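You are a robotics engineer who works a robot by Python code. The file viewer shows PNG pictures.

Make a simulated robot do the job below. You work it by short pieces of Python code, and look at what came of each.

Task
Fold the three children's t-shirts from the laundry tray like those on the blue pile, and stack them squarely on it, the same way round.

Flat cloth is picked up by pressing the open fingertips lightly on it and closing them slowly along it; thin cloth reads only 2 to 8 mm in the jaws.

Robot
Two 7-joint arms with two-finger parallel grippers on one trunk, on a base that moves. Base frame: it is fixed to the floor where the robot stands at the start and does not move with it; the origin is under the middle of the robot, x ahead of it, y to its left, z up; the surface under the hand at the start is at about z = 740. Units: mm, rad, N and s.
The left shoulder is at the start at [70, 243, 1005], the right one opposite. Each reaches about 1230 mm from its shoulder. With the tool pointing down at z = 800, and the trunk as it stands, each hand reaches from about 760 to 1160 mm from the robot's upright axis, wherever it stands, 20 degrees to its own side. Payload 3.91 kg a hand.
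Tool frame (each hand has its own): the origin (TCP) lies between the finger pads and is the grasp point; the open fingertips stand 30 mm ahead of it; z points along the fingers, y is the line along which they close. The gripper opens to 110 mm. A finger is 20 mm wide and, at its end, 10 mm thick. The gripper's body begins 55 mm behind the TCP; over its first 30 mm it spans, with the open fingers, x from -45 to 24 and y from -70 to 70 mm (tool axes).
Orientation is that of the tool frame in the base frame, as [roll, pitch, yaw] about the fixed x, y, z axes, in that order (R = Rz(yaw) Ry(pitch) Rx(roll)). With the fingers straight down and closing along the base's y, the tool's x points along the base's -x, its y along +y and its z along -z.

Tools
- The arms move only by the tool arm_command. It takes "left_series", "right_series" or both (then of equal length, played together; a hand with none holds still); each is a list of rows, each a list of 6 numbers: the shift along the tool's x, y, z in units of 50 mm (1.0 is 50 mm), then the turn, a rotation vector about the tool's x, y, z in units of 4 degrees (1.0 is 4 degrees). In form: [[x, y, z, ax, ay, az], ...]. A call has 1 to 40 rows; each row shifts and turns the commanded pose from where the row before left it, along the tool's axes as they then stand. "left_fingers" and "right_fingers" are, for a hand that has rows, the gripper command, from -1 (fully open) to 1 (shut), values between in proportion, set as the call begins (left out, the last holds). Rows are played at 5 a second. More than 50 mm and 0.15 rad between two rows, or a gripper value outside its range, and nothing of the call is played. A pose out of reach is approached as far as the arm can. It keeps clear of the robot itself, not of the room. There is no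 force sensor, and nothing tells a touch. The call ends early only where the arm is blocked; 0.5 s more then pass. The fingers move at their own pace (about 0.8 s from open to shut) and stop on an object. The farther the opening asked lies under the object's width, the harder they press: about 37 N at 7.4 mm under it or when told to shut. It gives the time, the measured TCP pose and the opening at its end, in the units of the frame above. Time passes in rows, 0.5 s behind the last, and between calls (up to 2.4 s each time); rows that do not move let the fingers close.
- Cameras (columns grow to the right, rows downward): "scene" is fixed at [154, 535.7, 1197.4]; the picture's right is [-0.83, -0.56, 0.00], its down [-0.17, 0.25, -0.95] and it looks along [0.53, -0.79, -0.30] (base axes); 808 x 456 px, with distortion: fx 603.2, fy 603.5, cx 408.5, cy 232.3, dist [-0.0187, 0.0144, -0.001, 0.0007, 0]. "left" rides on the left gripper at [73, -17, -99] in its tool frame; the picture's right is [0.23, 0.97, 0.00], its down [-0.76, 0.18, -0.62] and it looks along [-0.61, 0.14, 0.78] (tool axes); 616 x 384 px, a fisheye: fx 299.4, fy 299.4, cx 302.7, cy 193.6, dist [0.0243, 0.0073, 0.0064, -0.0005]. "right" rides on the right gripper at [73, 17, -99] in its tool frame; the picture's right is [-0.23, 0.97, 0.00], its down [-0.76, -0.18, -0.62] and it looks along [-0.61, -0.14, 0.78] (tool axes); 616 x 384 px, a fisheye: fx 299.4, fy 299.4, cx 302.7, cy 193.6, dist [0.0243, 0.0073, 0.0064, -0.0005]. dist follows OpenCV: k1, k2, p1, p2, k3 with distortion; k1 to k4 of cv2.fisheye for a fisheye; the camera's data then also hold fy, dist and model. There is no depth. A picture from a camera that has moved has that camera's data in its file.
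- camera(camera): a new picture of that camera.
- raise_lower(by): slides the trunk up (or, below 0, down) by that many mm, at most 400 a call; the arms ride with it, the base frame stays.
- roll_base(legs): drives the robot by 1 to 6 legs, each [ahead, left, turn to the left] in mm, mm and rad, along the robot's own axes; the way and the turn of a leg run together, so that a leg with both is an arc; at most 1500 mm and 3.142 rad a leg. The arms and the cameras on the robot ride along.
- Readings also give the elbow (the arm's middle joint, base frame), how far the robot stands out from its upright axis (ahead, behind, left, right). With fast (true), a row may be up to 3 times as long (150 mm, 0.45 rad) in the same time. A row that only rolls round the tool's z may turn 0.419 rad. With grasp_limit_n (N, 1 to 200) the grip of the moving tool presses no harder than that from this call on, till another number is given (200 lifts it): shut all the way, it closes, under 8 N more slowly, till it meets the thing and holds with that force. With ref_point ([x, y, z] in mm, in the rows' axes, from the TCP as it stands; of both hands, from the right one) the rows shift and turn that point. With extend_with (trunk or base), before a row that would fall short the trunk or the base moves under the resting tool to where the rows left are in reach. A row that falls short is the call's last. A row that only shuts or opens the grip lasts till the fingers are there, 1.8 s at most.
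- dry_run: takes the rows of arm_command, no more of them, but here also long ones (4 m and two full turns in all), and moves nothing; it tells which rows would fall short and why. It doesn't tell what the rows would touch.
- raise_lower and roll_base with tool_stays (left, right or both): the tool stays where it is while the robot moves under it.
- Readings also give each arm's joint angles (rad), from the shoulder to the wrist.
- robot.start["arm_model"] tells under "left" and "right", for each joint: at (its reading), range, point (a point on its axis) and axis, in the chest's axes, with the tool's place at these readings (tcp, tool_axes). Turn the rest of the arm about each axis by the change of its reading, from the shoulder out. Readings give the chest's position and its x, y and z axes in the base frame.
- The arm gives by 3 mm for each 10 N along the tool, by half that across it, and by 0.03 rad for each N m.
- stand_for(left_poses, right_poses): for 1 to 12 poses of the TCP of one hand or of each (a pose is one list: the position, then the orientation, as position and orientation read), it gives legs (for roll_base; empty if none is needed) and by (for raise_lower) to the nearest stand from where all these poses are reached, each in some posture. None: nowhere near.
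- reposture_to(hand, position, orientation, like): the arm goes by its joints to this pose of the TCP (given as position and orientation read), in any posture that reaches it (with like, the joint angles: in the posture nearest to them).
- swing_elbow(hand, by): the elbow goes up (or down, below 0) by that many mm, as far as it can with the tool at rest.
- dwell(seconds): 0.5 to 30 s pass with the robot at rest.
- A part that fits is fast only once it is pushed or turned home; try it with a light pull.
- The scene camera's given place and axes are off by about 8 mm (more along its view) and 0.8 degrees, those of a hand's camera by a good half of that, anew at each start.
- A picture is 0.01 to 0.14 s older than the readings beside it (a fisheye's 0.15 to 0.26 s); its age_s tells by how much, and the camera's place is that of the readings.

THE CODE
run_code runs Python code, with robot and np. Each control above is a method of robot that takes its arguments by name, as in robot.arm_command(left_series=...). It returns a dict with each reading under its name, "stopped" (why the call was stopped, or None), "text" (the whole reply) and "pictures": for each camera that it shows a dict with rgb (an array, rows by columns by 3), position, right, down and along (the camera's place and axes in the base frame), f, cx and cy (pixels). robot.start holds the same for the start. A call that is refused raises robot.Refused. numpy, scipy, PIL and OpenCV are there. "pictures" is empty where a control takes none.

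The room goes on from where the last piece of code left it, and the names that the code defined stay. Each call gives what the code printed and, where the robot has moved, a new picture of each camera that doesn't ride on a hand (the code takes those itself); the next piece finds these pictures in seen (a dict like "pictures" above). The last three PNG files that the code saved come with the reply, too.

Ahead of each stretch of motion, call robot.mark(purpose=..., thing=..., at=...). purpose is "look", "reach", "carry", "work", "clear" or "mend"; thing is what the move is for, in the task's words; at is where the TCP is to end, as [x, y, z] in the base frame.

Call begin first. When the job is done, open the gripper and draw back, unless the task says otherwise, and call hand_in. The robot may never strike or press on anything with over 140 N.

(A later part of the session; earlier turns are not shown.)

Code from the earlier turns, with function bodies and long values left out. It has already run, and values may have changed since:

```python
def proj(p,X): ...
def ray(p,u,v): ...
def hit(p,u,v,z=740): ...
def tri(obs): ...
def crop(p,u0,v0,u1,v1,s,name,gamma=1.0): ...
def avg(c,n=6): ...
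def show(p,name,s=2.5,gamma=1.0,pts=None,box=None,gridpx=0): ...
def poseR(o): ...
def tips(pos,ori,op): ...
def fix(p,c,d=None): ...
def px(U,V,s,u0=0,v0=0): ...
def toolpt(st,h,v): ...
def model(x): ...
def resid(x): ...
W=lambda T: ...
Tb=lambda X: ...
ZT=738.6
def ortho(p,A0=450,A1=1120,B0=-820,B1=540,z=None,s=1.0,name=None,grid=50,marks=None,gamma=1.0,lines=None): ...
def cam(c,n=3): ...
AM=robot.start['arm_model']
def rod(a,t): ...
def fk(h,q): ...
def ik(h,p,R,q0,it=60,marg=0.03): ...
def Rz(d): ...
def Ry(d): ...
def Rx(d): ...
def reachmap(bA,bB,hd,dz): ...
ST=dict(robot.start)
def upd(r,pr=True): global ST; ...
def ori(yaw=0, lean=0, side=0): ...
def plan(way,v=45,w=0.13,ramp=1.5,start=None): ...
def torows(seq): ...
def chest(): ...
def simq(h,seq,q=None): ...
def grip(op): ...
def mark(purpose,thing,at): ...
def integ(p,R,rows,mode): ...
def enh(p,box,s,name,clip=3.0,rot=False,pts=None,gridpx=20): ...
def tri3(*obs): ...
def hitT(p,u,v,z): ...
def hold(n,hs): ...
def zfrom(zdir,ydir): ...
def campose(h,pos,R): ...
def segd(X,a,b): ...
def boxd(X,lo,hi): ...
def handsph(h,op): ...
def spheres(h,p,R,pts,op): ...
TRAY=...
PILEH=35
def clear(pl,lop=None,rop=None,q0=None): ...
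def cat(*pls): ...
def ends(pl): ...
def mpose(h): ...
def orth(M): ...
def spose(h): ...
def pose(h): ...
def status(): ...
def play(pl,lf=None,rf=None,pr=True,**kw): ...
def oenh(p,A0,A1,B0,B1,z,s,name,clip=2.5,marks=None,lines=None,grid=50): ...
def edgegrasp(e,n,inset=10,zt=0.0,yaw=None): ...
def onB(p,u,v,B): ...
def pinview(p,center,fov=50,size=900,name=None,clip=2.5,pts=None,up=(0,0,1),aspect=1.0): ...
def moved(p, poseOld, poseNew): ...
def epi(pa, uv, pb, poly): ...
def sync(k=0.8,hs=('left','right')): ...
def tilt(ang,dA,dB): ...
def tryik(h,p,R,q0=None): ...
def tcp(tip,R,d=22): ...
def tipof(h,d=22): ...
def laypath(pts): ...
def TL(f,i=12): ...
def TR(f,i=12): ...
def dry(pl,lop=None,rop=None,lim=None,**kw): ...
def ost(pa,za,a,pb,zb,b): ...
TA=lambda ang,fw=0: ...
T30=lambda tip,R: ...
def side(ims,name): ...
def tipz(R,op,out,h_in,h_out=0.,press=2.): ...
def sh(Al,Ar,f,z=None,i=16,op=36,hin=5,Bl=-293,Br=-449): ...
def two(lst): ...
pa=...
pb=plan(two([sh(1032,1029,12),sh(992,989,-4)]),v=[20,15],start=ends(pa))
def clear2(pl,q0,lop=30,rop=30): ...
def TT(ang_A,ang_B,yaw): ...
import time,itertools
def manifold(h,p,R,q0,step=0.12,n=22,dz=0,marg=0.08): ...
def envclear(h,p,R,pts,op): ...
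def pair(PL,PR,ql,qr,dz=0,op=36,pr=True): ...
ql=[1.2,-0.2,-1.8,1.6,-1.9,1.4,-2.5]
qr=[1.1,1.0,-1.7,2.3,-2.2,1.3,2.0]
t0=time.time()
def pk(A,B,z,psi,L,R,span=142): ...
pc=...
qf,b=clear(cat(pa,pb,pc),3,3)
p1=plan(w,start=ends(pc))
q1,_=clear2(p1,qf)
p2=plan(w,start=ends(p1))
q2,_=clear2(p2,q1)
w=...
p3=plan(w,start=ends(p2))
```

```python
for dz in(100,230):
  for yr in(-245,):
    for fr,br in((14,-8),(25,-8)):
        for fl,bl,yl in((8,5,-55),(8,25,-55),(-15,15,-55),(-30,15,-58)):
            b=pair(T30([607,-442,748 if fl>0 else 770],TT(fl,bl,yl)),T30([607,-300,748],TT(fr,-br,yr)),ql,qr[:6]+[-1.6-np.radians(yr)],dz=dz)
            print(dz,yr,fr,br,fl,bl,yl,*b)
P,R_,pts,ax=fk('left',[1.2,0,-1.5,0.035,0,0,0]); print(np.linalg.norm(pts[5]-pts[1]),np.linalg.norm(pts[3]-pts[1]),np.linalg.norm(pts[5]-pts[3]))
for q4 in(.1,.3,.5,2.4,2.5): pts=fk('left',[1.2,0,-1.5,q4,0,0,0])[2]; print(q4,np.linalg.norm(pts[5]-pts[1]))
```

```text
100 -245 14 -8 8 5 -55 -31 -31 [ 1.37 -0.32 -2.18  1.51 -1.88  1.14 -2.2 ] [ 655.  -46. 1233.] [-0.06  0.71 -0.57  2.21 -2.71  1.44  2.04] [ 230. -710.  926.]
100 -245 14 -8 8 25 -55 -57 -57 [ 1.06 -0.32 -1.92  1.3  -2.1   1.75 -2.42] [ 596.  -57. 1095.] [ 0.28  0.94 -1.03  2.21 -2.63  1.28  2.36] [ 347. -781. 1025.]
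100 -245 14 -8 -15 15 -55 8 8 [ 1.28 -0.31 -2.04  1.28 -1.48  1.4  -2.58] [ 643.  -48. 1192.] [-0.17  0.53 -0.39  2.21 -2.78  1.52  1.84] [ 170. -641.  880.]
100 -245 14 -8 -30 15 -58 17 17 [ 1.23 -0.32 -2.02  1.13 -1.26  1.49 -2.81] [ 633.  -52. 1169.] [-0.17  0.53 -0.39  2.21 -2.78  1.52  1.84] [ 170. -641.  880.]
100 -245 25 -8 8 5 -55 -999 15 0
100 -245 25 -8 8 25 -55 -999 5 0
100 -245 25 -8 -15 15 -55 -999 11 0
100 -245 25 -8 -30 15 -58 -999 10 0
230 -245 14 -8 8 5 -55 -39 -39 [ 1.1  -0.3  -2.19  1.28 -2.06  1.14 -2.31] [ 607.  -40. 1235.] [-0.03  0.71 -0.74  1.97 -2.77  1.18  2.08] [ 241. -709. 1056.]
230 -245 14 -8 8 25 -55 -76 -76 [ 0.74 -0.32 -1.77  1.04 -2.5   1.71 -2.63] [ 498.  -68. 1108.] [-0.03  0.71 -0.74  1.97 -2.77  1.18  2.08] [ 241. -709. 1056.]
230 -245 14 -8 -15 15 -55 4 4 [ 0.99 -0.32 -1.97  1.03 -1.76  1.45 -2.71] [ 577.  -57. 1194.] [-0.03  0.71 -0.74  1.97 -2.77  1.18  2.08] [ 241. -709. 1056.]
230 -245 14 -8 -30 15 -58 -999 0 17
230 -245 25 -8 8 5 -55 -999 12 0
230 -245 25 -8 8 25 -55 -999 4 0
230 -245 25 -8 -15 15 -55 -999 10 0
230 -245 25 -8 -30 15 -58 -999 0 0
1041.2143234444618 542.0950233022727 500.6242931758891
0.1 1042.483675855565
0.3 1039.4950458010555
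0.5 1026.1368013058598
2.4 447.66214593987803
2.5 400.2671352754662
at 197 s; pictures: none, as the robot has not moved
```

```python
chest0=chest
def virt(dA=0,dB=0,rot=0,dz=0):
    global chest
    c,C=chest0(); o=np.array([96,-138,0.])
    c2=Rz(rot)@(c-o)+o+[dA,dB,dz]; C2=Rz(rot)@C
    chest=lambda:(c2,C2)
for dA,dB,rot in((0,0,-25),(0,0,-45),(-60,0,-45),(0,150,-30),(0,150,-50),(0,-150,0),(-100,0,0)):
    virt(dA,dB,rot)
    for fr,br,yr in((14,-8,-245),(14,-8,-262)):
        for fl,bl,yl in((8,5,-55),(8,5,-80),(-20,10,-58)):
            b=pair(T30([607,-442,748 if fl>0 else 770],TT(fl,bl,yl)),T30([607,-300,748],TT(fr,-br,yr)),ql,qr[:6]+[2.2])
            print((dA,dB,rot),yr,fl,yl,*b)
chest=chest0
```

```text
(0, 0, -25) -245 8 -55 -26 -26 [ 1.83 -0.1  -2.44  1.86 -1.63  0.8  -1.87] [ 715. -190. 1362.] [ 0.58  0.54 -1.16  2.15 -2.49  1.57  2.1 ] [ 261. -723.  858.]
(0, 0, -25) -245 8 -80 -21 -21 [ 1.51  0.17 -2.08  1.86 -1.88  1.24 -2.4 ] [ 771.  -66. 1202.] [ 0.2   0.28 -0.73  2.15 -2.76  1.81  1.69] [ 165. -558.  742.]
(0, 0, -25) -245 -20 -58 3 3 [ 1.21  0.29 -1.67  1.69 -1.56  1.52 -2.41] [ 751.    8. 1064.] [ 0.46  0.48 -1.02  2.15 -2.56  1.65  1.99] [ 231. -686.  819.]
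(0, 0, -25) -262 8 -55 -25 -25 [ 1.83 -0.1  -2.44  1.86 -1.63  0.8  -1.87] [ 715. -190. 1362.] [ 0.6   0.55 -1.18  2.15 -2.49  1.56  2.41] [ 265. -728.  865.]
(0, 0, -25) -262 8 -80 -28 -28 [ 1.39  0.22 -1.95  1.86 -1.96  1.37 -2.44] [ 768.  -36. 1146.] [ 0.6   0.55 -1.18  2.15 -2.49  1.56  2.41] [ 265. -728.  865.]
(0, 0, -25) -262 -20 -58 10 10 [ 1.43  0.24 -1.95  1.69 -1.36  1.28 -2.44] [ 774.  -28. 1169.] [ 0.21  0.29 -0.74  2.15 -2.75  1.8   2.01] [ 168. -567.  746.]
(0, 0, -45) -245 8 -55 -18 -18 [ 1.54  0.54 -2.15  2.05 -1.95  1.22 -1.79] [ 834. -115. 1219.] [ 0.8   0.26 -1.44  1.98 -2.4   1.51  2.03] [ 226. -701.  885.]
(0, 0, -45) -245 8 -80 -17 -17 [ 1.34  0.62 -1.91  2.05 -2.03  1.4  -2.31] [ 830.  -66. 1138.] [ 0.8   0.26 -1.44  1.98 -2.4   1.51  2.03] [ 226. -701.  885.]
(0, 0, -45) -245 -20 -58 3 3 [ 1.2   0.7  -1.65  1.89 -1.56  1.41 -2.29] [ 822.  -14. 1093.] [ 0.86  0.27 -1.5   1.98 -2.37  1.46  2.08] [ 240. -717.  909.]
(0, 0, -45) -262 8 -55 -19 -19 [ 1.29  0.64 -1.85  2.05 -2.06  1.44 -1.89] [ 827.  -56. 1119.] [ 0.34  0.09 -0.99  1.98 -2.75  1.79  1.89] [ 139. -516.  749.]
(0, 0, -45) -262 8 -80 -28 -28 [ 1.34  0.62 -1.91  2.05 -2.03  1.4  -2.31] [ 830.  -66. 1138.] [ 0.89  0.27 -1.52  1.98 -2.35  1.44  2.39] [ 245. -722.  919.]
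(0, 0, -45) -262 -20 -58 10 10 [ 1.44  0.66 -1.97  1.89 -1.41  1.2  -2.31] [ 840.  -54. 1184.] [ 0.34  0.09 -0.99  1.98 -2.75  1.79  1.89] [ 139. -516.  749.]
(-60, 0, -45) -245 8 -55 -17 -17 [ 1.49  0.63 -2.07  1.98 -1.95  1.25 -1.94] [ 780.  -70. 1202.] [ 0.37 -0.01 -0.94  1.85 -2.77  1.78  1.53] [ 124. -488.  757.]
(-60, 0, -45) -245 8 -80 -18 -18 [ 1.48  0.63 -2.05  1.98 -1.95  1.26 -2.38] [ 780.  -66. 1196.] [ 0.37 -0.01 -0.94  1.85 -2.77  1.78  1.53] [ 124. -488.  757.]
(-60, 0, -45) -245 -20 -58 3 3 [ 1.22  0.73 -1.65  1.8  -1.52  1.43 -2.41] [ 766.   -4. 1106.] [ 1.09  0.19 -1.67  1.85 -2.22  1.28  2.15] [ 257. -731.  998.]
(-60, 0, -45) -262 8 -55 -17 -17 [ 1.49  0.63 -2.07  1.98 -1.95  1.25 -1.94] [ 780.  -70. 1202.] [ 0.39  0.01 -0.96  1.85 -2.75  1.77  1.85] [ 127. -499.  761.]
(-60, 0, -45) -262 8 -80 -28 -28 [ 1.35  0.67 -1.9   1.98 -2.01  1.37 -2.43] [ 775.  -40. 1148.] [ 0.98  0.2  -1.56  1.85 -2.27  1.37  2.38] [ 234. -715.  954.]
(-60, 0, -45) -262 -20 -58 10 10 [ 1.4   0.7  -1.9   1.8  -1.41  1.28 -2.43] [ 780.  -30. 1171.] [ 1.7  -0.09 -2.3   1.85 -1.96  0.64  2.88] [ 394. -662. 1298.]
(0, 150, -30) -245 8 -55 -9 -9 [ 1.78 -0.2  -2.4   1.59 -1.4   0.86 -2.02] [ 681. -139. 1334.] [ 0.62  0.7  -1.1   2.11 -2.34  1.45  1.88] [ 171. -648.  908.]
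(0, 150, -30) -245 8 -80 -13 -13 [ 1.76 -0.18 -2.38  1.59 -1.43  0.88 -2.46] [ 687. -134. 1327.] [ 0.69  0.72 -1.17  2.11 -2.31  1.41  1.92] [ 181. -663.  929.]
(0, 150, -30) -245 -20 -58 3 3 [ 1.21  0.12 -1.62  1.4  -1.54  1.54 -2.44] [ 734.   11. 1061.] [ 1.1   0.77 -1.65  2.11 -2.21  1.15  2.14] [ 249. -715. 1059.]
(0, 150, -30) -262 8 -55 -8 -8 [ 1.81 -0.24 -2.45  1.59 -1.34  0.8  -2.04] [ 665. -155. 1351.] [ 0.16  0.28 -0.48  2.11 -2.68  1.82  1.68] [ 112. -414.  741.]
(0, 150, -30) -262 8 -80 -28 -28 [ 1.48  0.03 -2.02  1.59 -1.77  1.26 -2.47] [ 744.  -45. 1188.] [ 0.99  0.77 -1.53  2.11 -2.23  1.22  2.38] [ 230. -707. 1025.]
(0, 150, -30) -262 -20 -58 10 10 [ 1.46  0.06 -1.97  1.4  -1.22  1.27 -2.49] [ 751.  -28. 1178.] [ 1.73  0.5  -2.42  2.11 -2.2   0.65  2.9 ] [ 401. -664. 1300.]
(0, 150, -50) -245 8 -55 -12 -12 [ 1.46  0.44 -2.    1.8  -1.85  1.28 -1.88] [ 812.  -79. 1186.] [ 0.99  0.39 -1.53  1.92 -2.2   1.31  1.88] [ 162. -642.  973.]
(0, 150, -50) -245 8 -80 -13 -13 [ 1.45  0.45 -1.98  1.8  -1.86  1.3  -2.32] [ 813.  -75. 1178.] [ 1.06  0.39 -1.6   1.92 -2.17  1.26  1.91] [ 173. -653.  999.]
(0, 150, -50) -245 -20 -58 3 3 [ 1.2   0.55 -1.59  1.64 -1.51  1.44 -2.31] [ 811.   -8. 1081.] [ 1.12  0.39 -1.67  1.92 -2.14  1.2   1.95] [ 185. -662. 1026.]
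(0, 150, -50) -262 8 -55 -12 -12 [ 1.46  0.44 -2.    1.8  -1.85  1.28 -1.88] [ 812.  -79. 1186.] [ 1.02  0.39 -1.56  1.92 -2.18  1.29  2.19] [ 166. -646.  983.]
(0, 150, -50) -262 8 -80 -28 -28 [ 1.33  0.49 -1.83  1.8  -1.94  1.41 -2.36] [ 812.  -50. 1128.] [ 1.08  0.39 -1.63  1.92 -2.16  1.24  2.23] [ 178. -657. 1009.]
(0, 150, -50) -262 -20 -58 10 10 [ 1.43  0.51 -1.91  1.64 -1.32  1.23 -2.34] [ 824.  -42. 1172.] [ 1.81  0.   -2.46  1.92 -1.96  0.44  2.77] [ 369. -575. 1355.]
(0, -150, 0) -245 8 -55 -43 -43 [ 1.42  0.03 -2.02  1.91 -1.99  1.32 -2.19] [ 681.  -11. 1158.] [ 0.25  0.52 -0.85  2.28 -2.74  1.75  2.27] [ 359. -760.  791.]
(0, -150, 0) -245 8 -80 -32 -32 [ 1.52 -0.02 -2.11  1.91 -1.93  1.22 -2.58] [ 688.  -37. 1206.] [ 0.2   0.48 -0.78  2.28 -2.77  1.77  2.21] [ 336. -742.  776.]
(0, -150, 0) -245 -20 -58 -9 -9 [ 1.87 -0.3  -2.44  1.7  -0.78  0.84 -2.91] [ 659. -182. 1376.] [ 0.2   0.48 -0.78  2.28 -2.77  1.77  2.21] [ 336. -742.  776.]
(0, -150, 0) -262 8 -55 -44 -44 [ 1.87 -0.31 -2.41  1.91 -1.7   0.75 -2.01] [ 658. -186. 1375.] [ 0.26  0.53 -0.86  2.28 -2.73  1.74  2.58] [ 363. -762.  794.]
(0, -150, 0) -262 8 -80 -33 -33 [ 1.85 -0.28 -2.39  1.91 -1.71  0.78 -2.45] [ 663. -174. 1366.] [ 0.21  0.49 -0.79  2.28 -2.77  1.77  2.51] [ 340. -745.  778.]
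(0, -150, 0) -262 -20 -58 -9 -9 [ 1.23  0.08 -1.76  1.7  -1.59  1.58 -2.6 ] [ 654.   11. 1067.] [ 0.21  0.49 -0.79  2.28 -2.77  1.77  2.51] [ 340. -745.  778.]
(-100, 0, 0) -245 8 -55 -36 -36 [ 1.6  -0.32 -2.17  1.46 -1.62  1.07 -2.38] [ 569.  -46. 1245.] [ 0.03  0.35 -0.23  2.18 -2.75  1.81  1.67] [ 158. -547.  742.]
(-100, 0, 0) -245 8 -80 -38 -38 [ 1.58 -0.31 -2.16  1.46 -1.64  1.09 -2.82] [ 570.  -41. 1238.] [ 0.03  0.35 -0.23  2.18 -2.75  1.81  1.67] [ 158. -547.  742.]
(-100, 0, 0) -245 -20 -58 3 3 [ 1.39 -0.27 -1.93  1.18 -1.31  1.46 -2.83] [ 564.  -25. 1147.] [ 0.16  0.65 -0.5   2.18 -2.55  1.64  1.98] [ 224. -681.  823.]
(-100, 0, 0) -262 8 -55 -36 -36 [ 1.6  -0.32 -2.17  1.46 -1.62  1.07 -2.38] [ 569.  -46. 1245.] [ 0.02  0.31 -0.21  2.18 -2.78  1.82  1.92] [ 153. -530.  736.]
(-100, 0, 0) -262 8 -80 -38 -38 [ 1.58 -0.31 -2.16  1.46 -1.64  1.09 -2.82] [ 570.  -41. 1238.] [ 0.02  0.31 -0.21  2.18 -2.78  1.82  1.92] [ 153. -530.  736.]
(-100, 0, 0) -262 -20 -58 10 10 [ 1.48 -0.31 -2.05  1.18 -1.16  1.37 -2.86] [ 566.  -43. 1189.] [ 0.02  0.31 -0.21  2.18 -2.78  1.82  1.92] [ 153. -530.  736.]
at 197 s; pictures: none, as the robot has not moved
```

```python
t0=time.time()
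qL=[1.3,-0.3,-1.7,1.3,-2.2,1.4,2.6]; qR=[1.4,1.2,-1.6,1.8,-1.5,1.3,-1.2]
for A,z in((535,1005),(640,900),(735,795)):
    res=[]
    for fl,bl in itertools.product((15,35,55),(-15,10)):
        for fr,br in itertools.product((-15,-35,-55),(-15,15)):
            b=pair(T30([A,-680,z],TT(fl,bl,235)),T30([A,-538,z],TT(fr,br,-60)),qL,qR,op=5)
            res.append((b[0],fl,bl,fr,br)+tuple(b[1:]))
    res.sort(key=lambda r:-r[0]); print(A,z)
    for r in res[:7]: print('  ',*r)
print(time.time()-t0)
```

```text
535 1005
   -999 15 -15 -15 -15 0 0
   -999 15 -15 -15 15 0 33
   -999 15 -15 -35 -15 0 6
   -999 15 -15 -35 15 0 32
   -999 15 -15 -55 -15 0 1
   -999 15 -15 -55 15 0 15
   -999 15 10 -15 -15 0 0
640 900
   -999 15 -15 -15 -15 0 18
   -999 15 -15 -15 15 0 30
   -999 15 -15 -35 -15 0 10
   -999 15 -15 -35 15 0 23
   -999 15 -15 -55 -15 0 4
   -999 15 -15 -55 15 0 13
   -999 15 10 -15 -15 0 18
735 795
   -999 15 -15 -15 -15 0 19
   -999 15 -15 -15 15 0 28
   -999 15 -15 -35 -15 0 12
   -999 15 -15 -35 15 0 20
   -999 15 -15 -55 -15 0 6
   -999 15 -15 -55 15 0 12
   -999 15 10 -15 -15 0 19
27.901312828063965
at 197 s; pictures: none, as the robot has not moved
```

```python
c,C=chest()
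for A,z in((535,1005),(735,795)):
  for B in(-538,-680):
    for fl,bl,yl in((15,0,120),(15,0,235),(40,-15,235),(30,-30,235),(-20,-15,120)):
        p,R=T30([A,B,z],TT(fl,bl,yl)); q,e,pts=ik('left',C.T@(p-c),C.T@R,[1.3,-0.3,-1.7,1.3,-2.2,1.4,np.radians(yl)-1.5],it=150)
        print(A,B,fl,bl,yl,round(e,3),q.round(2))
for rot in(-25,):
  virt(0,0,rot)
  for A,z in((535,1005),(735,795)):
    res=[]
    for fl,bl in itertools.product((15,35,55),(-15,10)):
        for fr,br in itertools.product((-15,-35,-55),(15,)):
            b=pair(T30([A,-680,z],TT(fl,bl,220)),T30([A,-538,z],TT(fr,br,-60)),qL,qR,op=5)
            res.append((b[0],fl,bl,fr,br)+tuple(b[1:]))
    res.sort(key=lambda r:-r[0]); print(A,z)
    for r in res[:5]: print('  ',*r)
chest=chest0
```

```text
535 -538 15 0 120 0.0 [ 1.38 -0.36 -1.54  1.75 -1.98  1.81  0.91]
535 -538 15 0 235 0.0 [ 1.38 -0.36 -1.54  1.75 -1.98  1.81  2.92]
535 -538 40 -15 235 0.0 [ 1.28 -0.32 -1.62  1.95 -2.57  1.83  2.97]
535 -538 30 -30 235 0.0 [ 1.19 -0.2  -1.56  2.03 -2.58  1.58  2.97]
535 -538 -20 -15 120 0.001 [ 1.17 -0.22 -1.36  1.69 -1.64  1.57  0.72]
535 -680 15 0 120 0.785 [ 1.52 -0.37 -1.67  1.48 -1.69  1.66  1.19]
535 -680 15 0 235 0.682 [ 1.52 -0.37 -1.67  1.48 -1.69  1.65  2.97]
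535 -680 40 -15 235 0.279 [ 0.8  -0.37 -1.42  1.78 -2.83  1.83  2.51]
535 -680 30 -30 235 0.106 [ 1.24 -0.37 -1.59  1.77 -2.56  1.42  2.97]
535 -680 -20 -15 120 0.312 [ 1.24 -0.37 -1.4   1.37 -1.66  1.46  0.76]
735 -538 15 0 120 0.0 [ 1.24 -0.3  -1.73  1.32 -2.13  1.44  0.56]
735 -538 15 0 235 0.0 [ 1.24 -0.3  -1.73  1.32 -2.13  1.44  2.56]
735 -538 40 -15 235 0.0 [ 1.27 -0.23 -1.89  1.54 -2.64  1.28  2.94]
735 -538 30 -30 235 0.0 [ 1.18 -0.1  -1.77  1.59 -2.63  1.02  2.87]
735 -538 -20 -15 120 0.0 [ 1.11 -0.25 -1.49  1.12 -1.64  1.41  0.17]
735 -680 15 0 120 0.677 [ 0.94 -0.37 -1.39  1.04 -2.51  1.72  0.49]
735 -680 15 0 235 0.676 [ 0.94 -0.37 -1.39  1.04 -2.51  1.72  2.49]
735 -680 40 -15 235 0.121 [ 0.99 -0.37 -1.65  1.29 -2.83  1.27  2.64]
735 -680 30 -30 235 0.0 [ 1.14 -0.37 -1.76  1.26 -2.58  0.97  2.81]
735 -680 -20 -15 120 0.503 [ 1.24 -0.37 -1.73  0.84 -1.4   1.21  0.26]
535 1005
   26 35 -15 -55 15 26 [ 1.46 -0.14 -1.63  1.79 -2.33  1.74  2.92] [ 705. -222. 1191.] [ 1.77  0.77 -2.08  1.89 -0.74  1.78 -1.44] [ 345. -868. 1314.]
   24 35 10 -55 15 24 [ 1.57 -0.29 -1.7   1.55 -1.98  1.93  2.83] [ 662. -289. 1249.] [ 2.03  0.6  -2.46  1.89 -0.58  1.61 -1.67] [ 386. -810. 1431.]
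   4 15 -15 -55 15 4 [ 1.47 -0.07 -1.57  1.75 -2.03  1.52  2.86] [ 725. -188. 1201.] [ 2.03  0.6  -2.46  1.89 -0.58  1.61 -1.67] [ 386. -810. 1431.]
   -3 35 10 -35 15 -3 [ 1.63 -0.3  -1.75  1.55 -1.91  1.87  2.85] [ 658. -292. 1277.] [ 2.15  0.7  -2.48  2.03 -0.74  1.33 -1.64] [ 326. -835. 1461.]
   -9 35 -15 -35 15 -9 [ 1.21 -0.15 -1.44  1.79 -2.58  1.91  2.71] [ 675. -216. 1071.] [ 2.15  0.7  -2.48  2.03 -0.74  1.33 -1.64] [ 326. -835. 1461.]
735 795
   47 35 10 -35 15 47 [ 1.12 -0.17 -1.55  1.19 -2.61  1.76  2.38] [ 650. -220. 1024.] [ 1.73  0.34 -2.48  1.38 -0.65  1.3  -1.91] [ 515. -720. 1308.]
   42 35 -15 -55 15 42 [ 1.43 -0.06 -1.97  1.45 -2.39  1.21  2.87] [ 724. -181. 1167.] [ 1.61  0.24 -2.46  1.14 -0.57  1.7  -1.93] [ 547. -678. 1243.]
   42 35 10 -55 15 47 [ 1.03 -0.18 -1.42  1.19 -2.76  1.8   2.29] [ 628. -216.  987.] [ 1.61  0.24 -2.46  1.14 -0.57  1.7  -1.93] [ 547. -678. 1243.]
   15 55 10 -15 15 38 [ 1.46 -0.32 -2.16  1.21 -2.29  1.6   2.81] [ 649. -295. 1178.] [ 1.79  0.48 -2.43  1.6  -0.88  0.95 -1.79] [ 464. -775. 1333.]
   15 55 10 -35 15 64 [ 1.46 -0.32 -2.16  1.21 -2.29  1.6   2.81] [ 649. -295. 1178.] [ 1.73  0.34 -2.48  1.38 -0.65  1.3  -1.91] [ 515. -720. 1308.]
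at 197 s; pictures: none, as the robot has not moved
```

```python
sync()
pa=plan(two([(T30([880,-270,880],TL(8,12)@ori(50)),T30([990,-470,860],TR(10,12)@ori(-55))),sh(1028,1026,12,z=790)]),v=[45,35])
assert dry(pa,36,36)
mark('reach','green t-shirt, shoulder corners',sh(1028,1026,12,z=790)[0][0])
play(pa,lf=36,rf=36)
Lc=cam('left',4); Rc=cam('right',4)
side([enh(Lc,(180,0,420,240),2.6,None,2.0),enh(Rc,(180,0,420,240),2.6,None,2.0)],'l.png')
side([oenh(Lc,940,1100,-400,-240,14,3.8,None,grid=20),oenh(Rc,940,1100,-500,-340,14,3.8,None,grid=20)],'o.png')
print(Tb(Lc['position']),Tb(Rc['position']))
```

```text
16 rows; ikerr {'left': 0.0, 'right': 0.001} {'l:rail': (116, 5), 'l:back': (19, 16), 'l:tipZ': (45, 16), 'r:back': (21, 16), 'r:tipZ': (45, 16), 'arms': (23, 16)}
  q {'left': [1.04, 0.0, -1.16, 1.06, -2.19, 1.27, -0.74], 'right': [1.12, 0.92, -1.37, 1.42, -1.69, 1.05, -1.02]}
   every row is in reach
t 200.8 stopped None
  left [1022.8 -285.4  818.4] dev [ 0.9 -0.6  0.2] [-0.3 -0.1  0.1] open 35.6 elbow [620. 126. 998.] q [ 1.05  0.01 -1.16  1.09 -2.19  1.28 -0.72]
  right [1020.3 -455.3  819.2] dev [0.5 1.9 1. ] [-0.1  0.3  0. ] open 35.4 elbow [ 549. -755. 1111.] q [ 1.13  0.93 -1.38  1.45 -1.7   1.05 -1.  ]
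[1015.959 -331.536  938.112] [1014.825 -415.502  935.608]
at 201 s; pictures: scene, l.png, o.png
```

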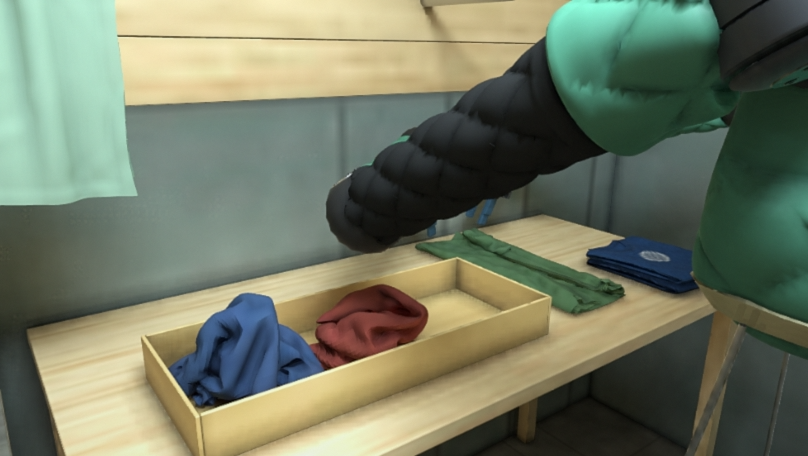

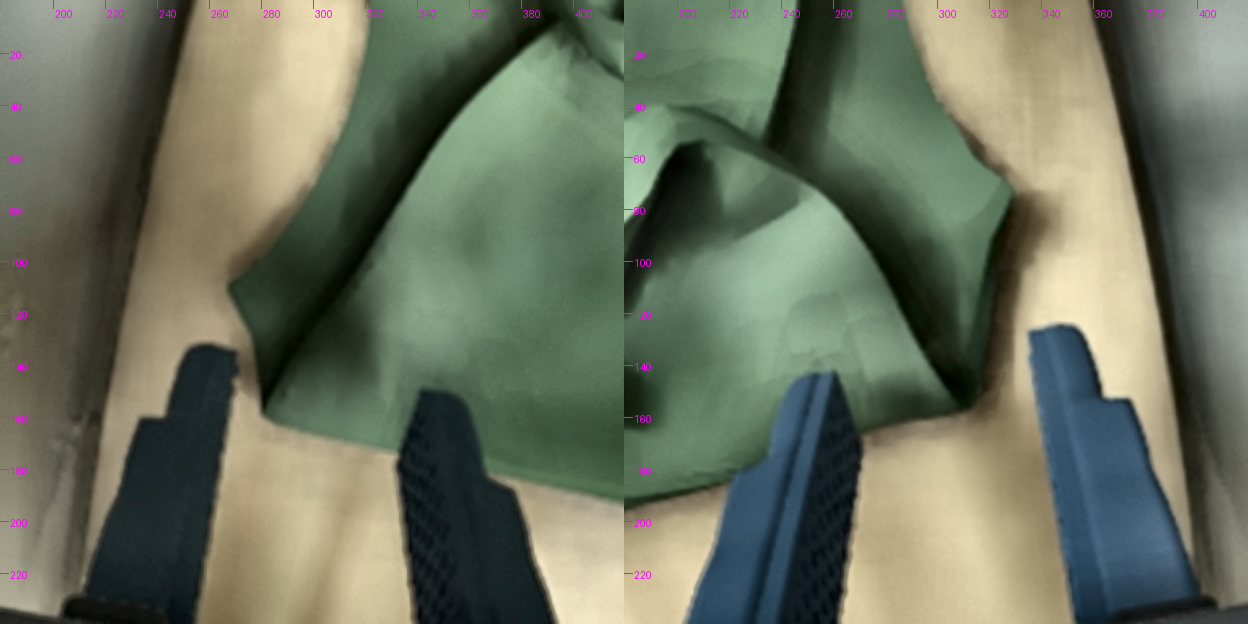

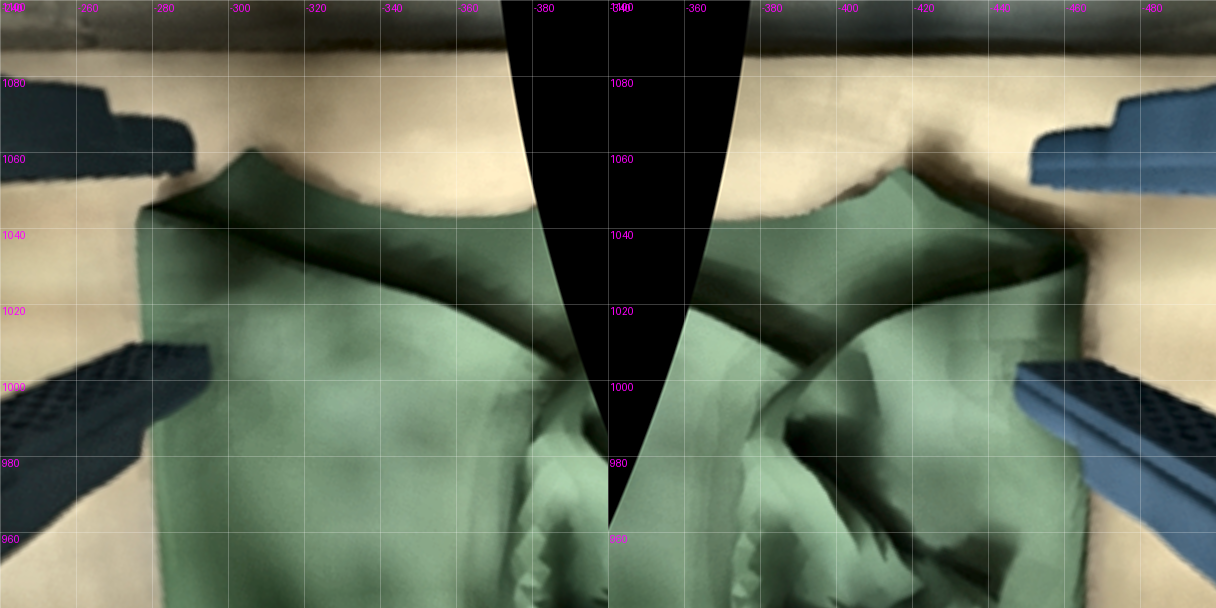

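```python
sync()
def sh(Al,Ar,f,z=None,i=16,op=42,hin=5,Bl=-290,Br=-452):
    RL,RR=TL(f,i)@ori(90),TR(f,i)@ori(-90)
    return T30([Al,Bl,z or tipz(RL,op,(1,0),hin)],RL),T30([Ar,Br,z or tipz(RR,op,(1,0),hin)],RR)
pb1=plan(two([sh(1033,1024,14,z=768),sh(1034,1025,14)]),v=[20,14])
pb2=plan(two([sh(1020,1011,8),sh(1006,997,2),sh(992,983,-4)]),v=13,start=ends(pb1))
pb=cat(pb1,pb2); assert dry(pb,42,42)
mark('reach','green t-shirt, shoulder corners',sh(992,983,-4)[0][0])
play(pb,lf=42,rf=42)
Lc=cam('left',4); Rc=cam('right',4)
side([enh(Lc,(180,0,420,240),2.6,None,2.0),enh(Rc,(180,0,420,240),2.6,None,2.0)],'l.png')
```

```text
9 rows; ikerr {'left': 0.001, 'right': 0.001} {'l:back': (16, 4), 'l:tipZ': (0, 9), 'r:back': (24, 1), 'r:tipZ': (0, 9), 'arms': (26, 1)}
  q {'left': [1.03, -0.05, -1.13, 0.9, -2.02, 1.41, -0.85], 'right': [1.11, 0.87, -1.4, 1.31, -1.53, 1.24, -1.11]}
   every row is in reach
t 203.2 stopped None
  left [ 993.  -281.4  773.1] dev [-1.1  0.4  1.7] [ 0.1 -0.2  0.2] open 41.6 elbow [617.  99. 990.] q [ 1.02 -0.04 -1.13  0.95 -2.03  1.42 -0.82]
  right [ 984.  -460.3  773.5] dev [-1.1 -0.1  2.1] [-0.   0.1  0.1] open 41.5 elbow [ 561. -736. 1097.] q [ 1.12  0.88 -1.41  1.35 -1.53  1.24 -1.09]
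at 203 s; pictures: scene, l.png
```

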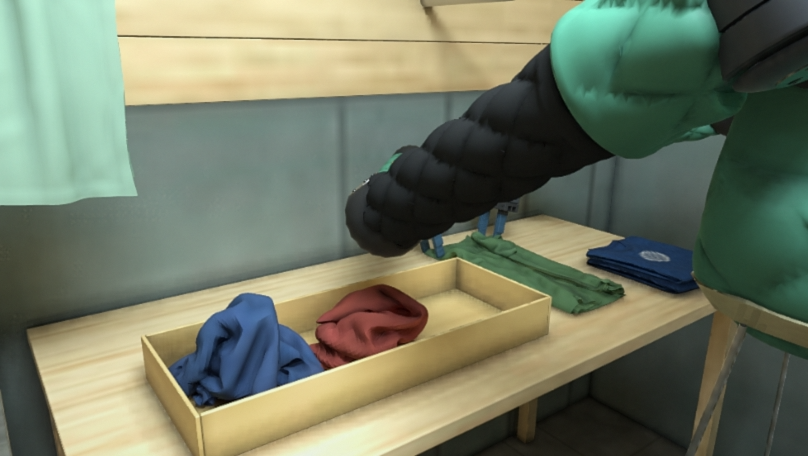

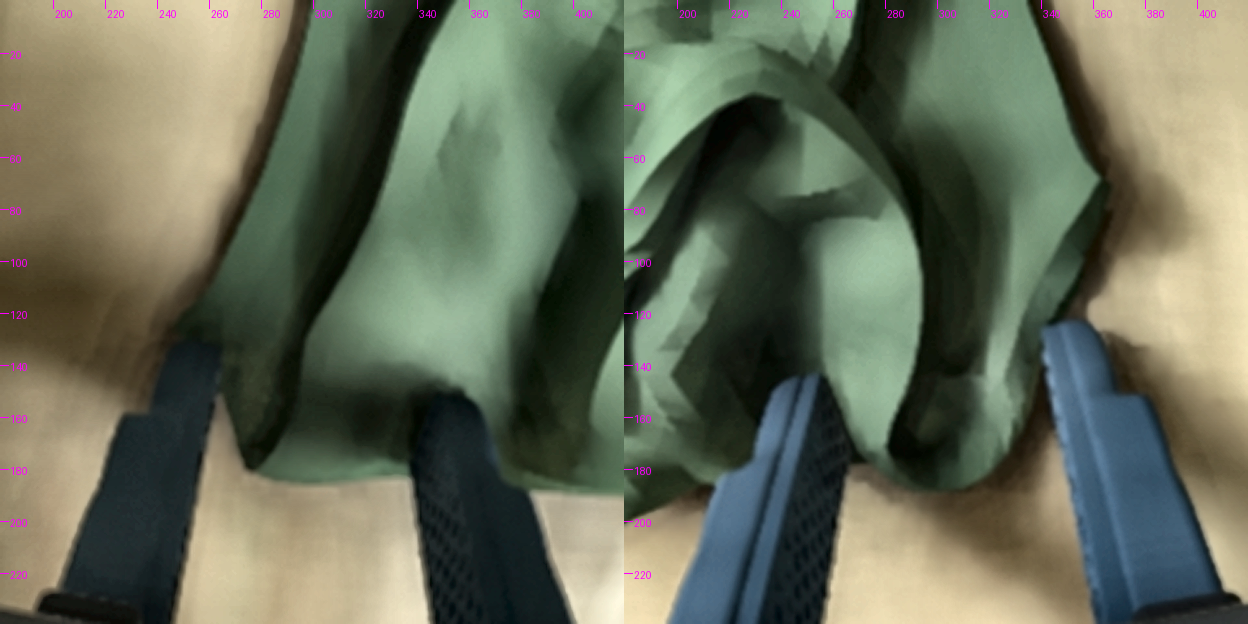

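```python
mark('work','green t-shirt, fold in half',sh(622,622,16,z=768)[0][0])
play(hold(2,['left','right']),lf=0,rf=0)
pc0=plan(two([sh(985,978,-2,z=775),sh(955,952,2,z=835)]),v=[22,35]); ok=dry(pc0,3,3)
if ok and min(ST['left_opening'],ST['right_opening'])>1.5: play(pc0)
Lc=cam('left',4); Rc=cam('right',4)
side([enh(Lc,(180,0,420,240),2.6,None,2.0),enh(Rc,(180,0,420,240),2.6,None,2.0)],'l.png')
```

```text
t 208.6 stopped None
  left [ 993.7 -282.4  774. ] dev [-0.4 -0.6  2.6] [-0.2  0.1  0.1] open 6.2 elbow [617.  99. 990.] q [ 1.02 -0.04 -1.13  0.94 -2.02  1.42 -0.83]
  right [ 984.3 -459.8  773.8] dev [-0.8  0.4  2.4] [ 0.2 -0.1  0. ] open 4.9 elbow [ 561. -736. 1097.] q [ 1.12  0.89 -1.41  1.35 -1.53  1.23 -1.09]
5 rows; ikerr {'left': 0.0, 'right': 0.001} {'l:back': (28, 1), 'l:tipZ': (11, 1), 'r:back': (36, 1), 'r:tipZ': (11, 1), 'arms': (29, 1)}
  q {'left': [1.04, 0.05, -1.13, 1.24, -2.07, 1.48, -0.65], 'right': [1.17, 1.0, -1.39, 1.56, -1.58, 1.22, -0.97]}
   every row is in reach
t 210.1 stopped None
  left [ 952.7 -281.7  865.1] dev [-1.3 -0.   1.3] [-0.2  0.   0.2] open 4.1 elbow [616. 156. 991.] q [ 1.03  0.07 -1.12  1.27 -2.08  1.49 -0.63]
  right [ 949.3 -462.5  862.5] dev [-1.7 -2.2 -1.3] [ 0.3 -0.   0.1] open 4.8 elbow [ 521. -786. 1137.] q [ 1.16  1.02 -1.37  1.6  -1.58  1.22 -0.96]
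at 210 s; pictures: scene, l.png
```

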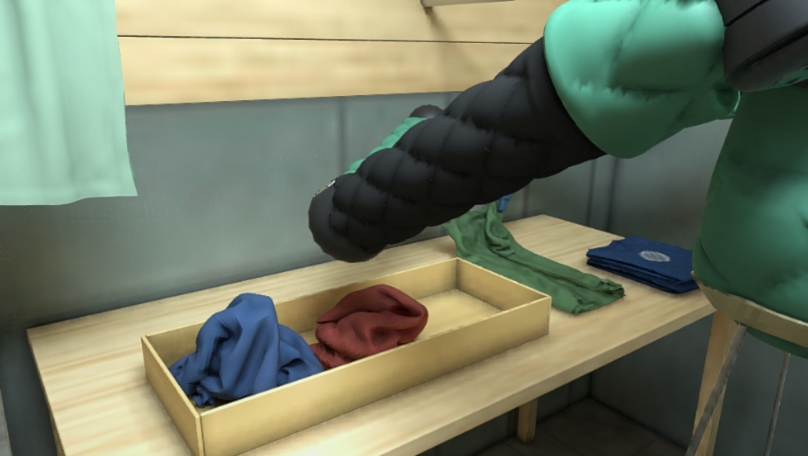

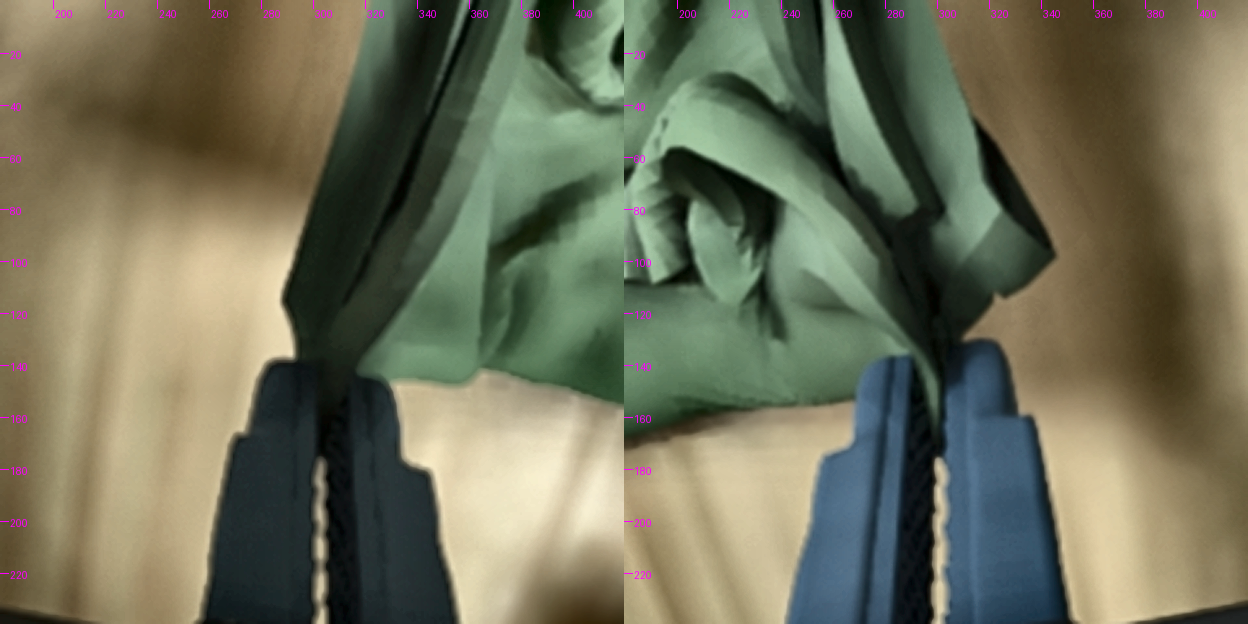

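```python
upd(robot.swing_elbow(hand='left',by=120),False); sync()
def sh(Al,Ar,f,z=None,i=16,op=42,hin=5,Bl=-288,Br=-453):
    RL,RR=TL(f,i)@ori(90),TR(f,i)@ori(-90)
    return T30([Al,Bl,z or tipz(RL,op,(1,0),hin)],RL),T30([Ar,Br,z or tipz(RR,op,(1,0),hin)],RR)
pc=plan(two([sh(870,868,8,z=900),sh(750,750,14,z=895),sh(668,668,18,z=830),sh(636,636,20,z=778)]),v=[36,36,34,26]); ok=dry(pc,5,5,lim={'tray':30})
if ok:
    play(pc)
    Lc=cam('left',4); Rc=cam('right',4)
    enh(Lc,(0,0,616,300),2,'l.png',2.0,gridpx=40); enh(Rc,(0,0,616,300),2,'r.png',2.0,gridpx=40)
    Sc=cam('scene',4); enh(Sc,(440,220,660,340),5,'s.png',2.5)
```

```text
14 rows; ikerr {'left': 0.001, 'right': 0.0} {'l:rail': (104, 4), 'l:towel': (79, 8), 'l:tray': (36, 14), 'l:tipZ': (35, 14), 'r:pile': (45, 14), 'r:tipZ': (35, 14), 'arms': (32, 1)}
  q {'left': [1.2, 0.27, -1.82, 2.06, -2.47, 1.26, 0.29], 'right': [0.87, 1.44, -1.53, 2.33, -2.37, 0.78, -0.34]}
   every row is in reach
t 214.8 stopped None
  left [ 623.5 -280.2  803.3] dev [-2.3 -0.3 -1.8] [-0.1  0.  -0.2] open 4.0 elbow [ 621.  265. 1055.] q [ 1.19  0.27 -1.81  2.07 -2.48  1.26  0.29]
  right [ 623.7 -458.   806.6] dev [-2.2  3.1  1.5] [-0.   0.   0.3] open 4.8 elbow [ 314. -894. 1188.] q [ 0.83  1.45 -1.48  2.34 -2.37  0.79 -0.34]
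at 215 s; pictures: scene, l.png, r.png, s.png
```

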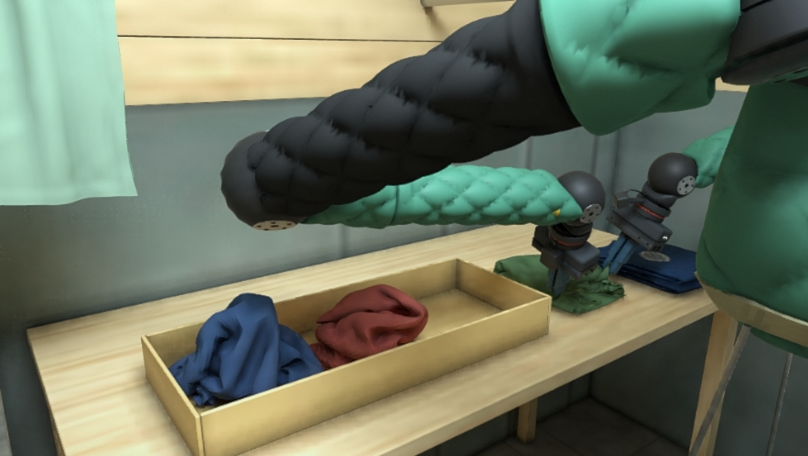

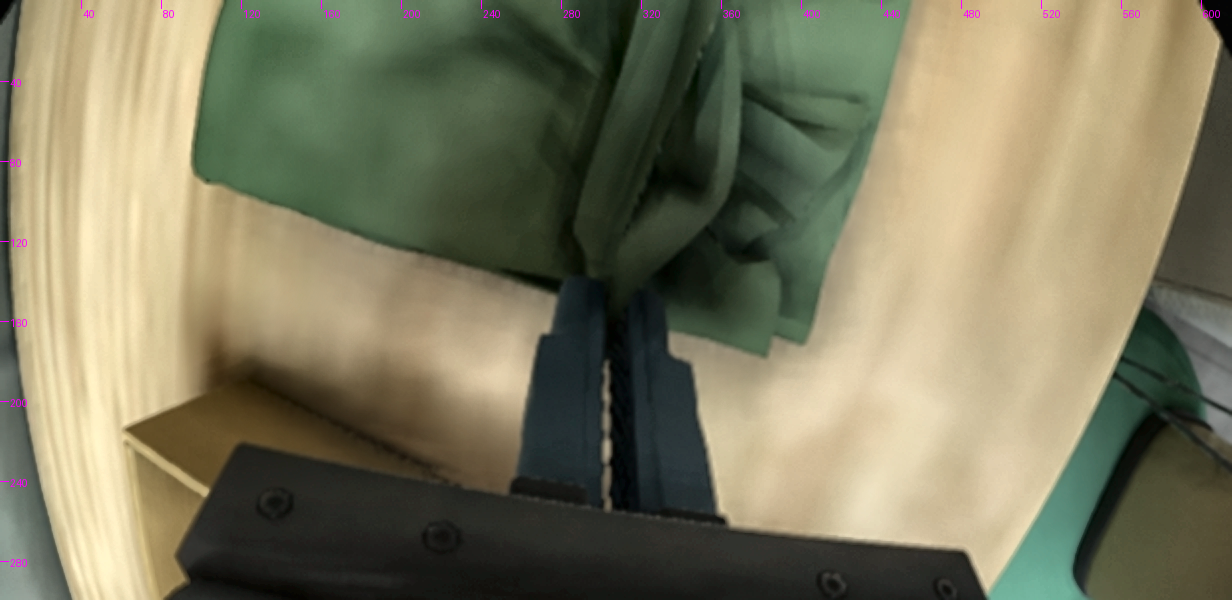

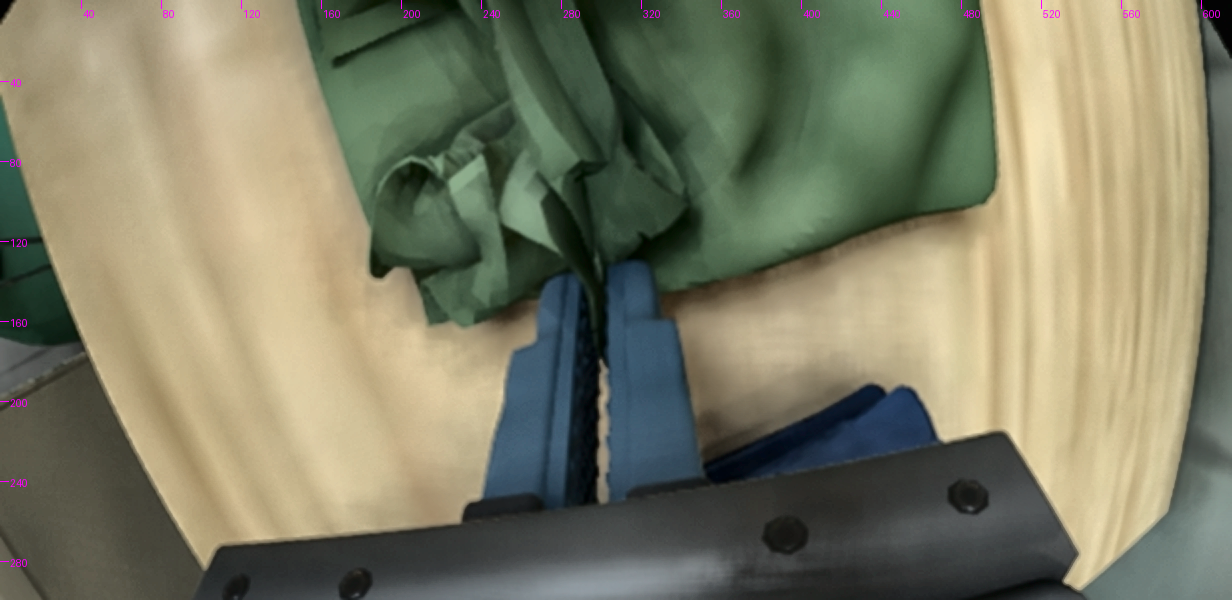

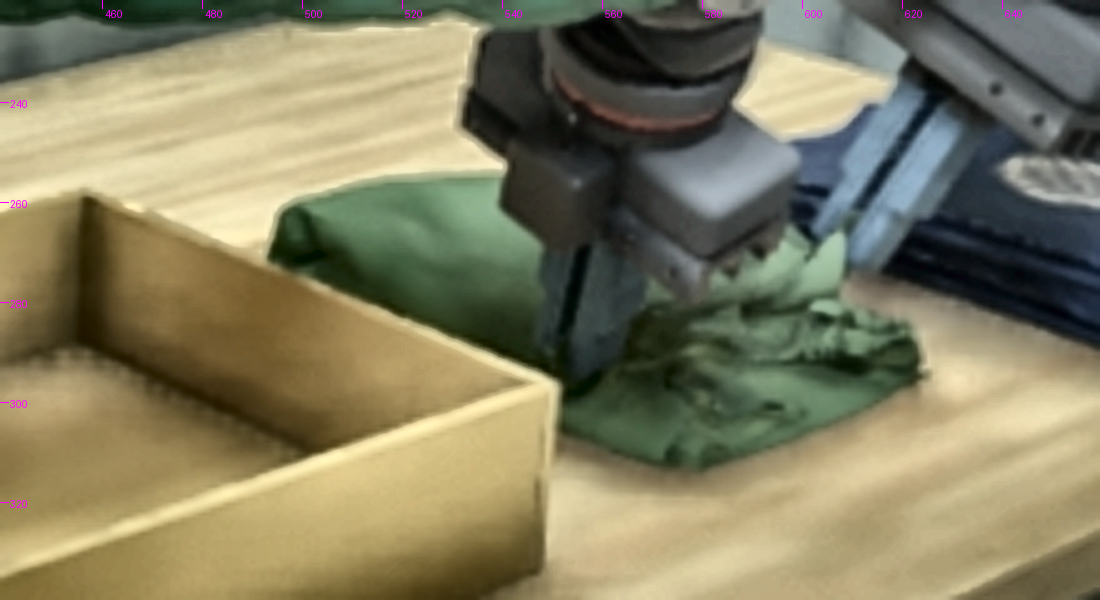

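```python
side([oenh(Lc,560,860,-480,-240,8,2.6,None,grid=20),oenh(Rc,560,860,-500,-260,8,2.6,None,grid=20)],'o.png')
print(Tb(Lc['position']),Tb(Rc['position']))
print('fold',[hitT(Lc,97,80,ZT+z).round(0) for z in(10,20,30)],[hitT(Rc,496,92,ZT+z).round(0) for z in(10,20,30)])
print(tri3((Lc,98,85),(Sc,495,263)))
```

```text
[ 602.06  -327.879  920.437] [ 606.424 -418.782  920.676]
fold [array([ 835., -293.,  749.]), array([ 822., -295.,  759.]), array([ 808., -297.,  769.])] [array([ 814., -461.,  749.]), array([ 802., -458.,  759.]), array([ 790., -456.,  769.])]
(array([ 796.8, -294.6,  777.2]), array([1.3, 1.3]))
at 215 s; pictures: o.png
```

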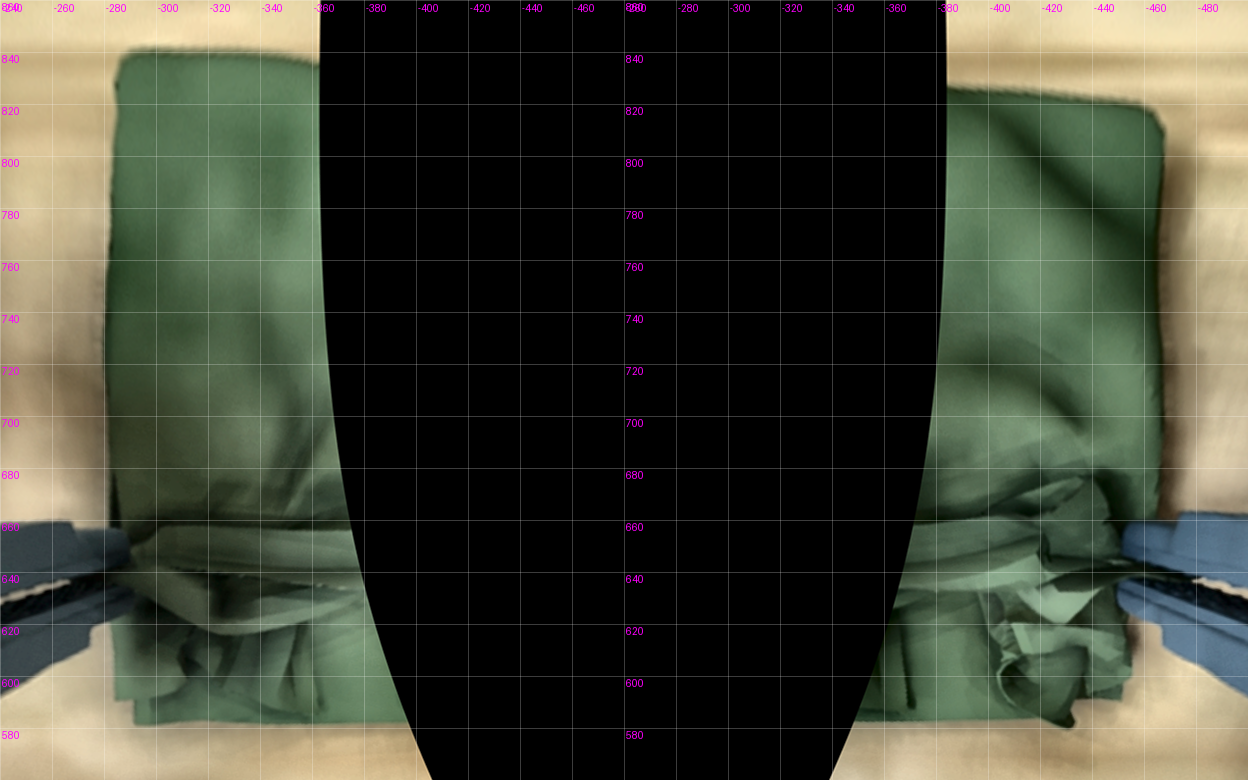

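```python
sync()
pd=plan(two([sh(620,620,24,z=768),sh(611,611,27,z=760)]),v=16); ok=dry(pd,5,5,lim={'tray':22})
if ok:
    play(pd)
    Lc=cam('left',4); Rc=cam('right',4)
    side([enh(Lc,(180,0,420,240),2.6,None,2.0),enh(Rc,(180,0,420,240),2.6,None,2.0)],'l.png')
    Sc=cam('scene',4); enh(Sc,(440,220,660,340),5,'s.png',2.5)
```

```text
4 rows; ikerr {'left': 0.001, 'right': 0.001} {'l:towel': (109, 1), 'l:tray': (27, 4), 'l:tipZ': (15, 4), 'l:bodyZ': (56, 4), 'r:pile': (21, 4), 'r:tipZ': (15, 4), 'r:bodyZ': (56, 4), 'arms': (31, 1)}
  q {'left': [1.15, 0.26, -1.87, 2.1, -2.67, 1.33, 0.37], 'right': [0.74, 1.46, -1.51, 2.36, -2.7, 0.73, -0.13]}
   every row is in reach
t 216.3 stopped None
  left [ 600.6 -278.3  786.4] dev [3.1 1.8 0.8] [0.2 0.1 0.2] open 4.0 elbow [ 615.  258. 1033.] q [ 1.16  0.26 -1.87  2.11 -2.68  1.34  0.38]
  right [ 598.9 -460.1  785.2] dev [ 1.4  0.9 -0.4] [-0.4 -0.   0. ] open 4.8 elbow [ 302. -900. 1188.] q [ 0.73  1.46 -1.51  2.38 -2.72  0.74 -0.12]
at 216 s; pictures: scene, l.png, s.png
```

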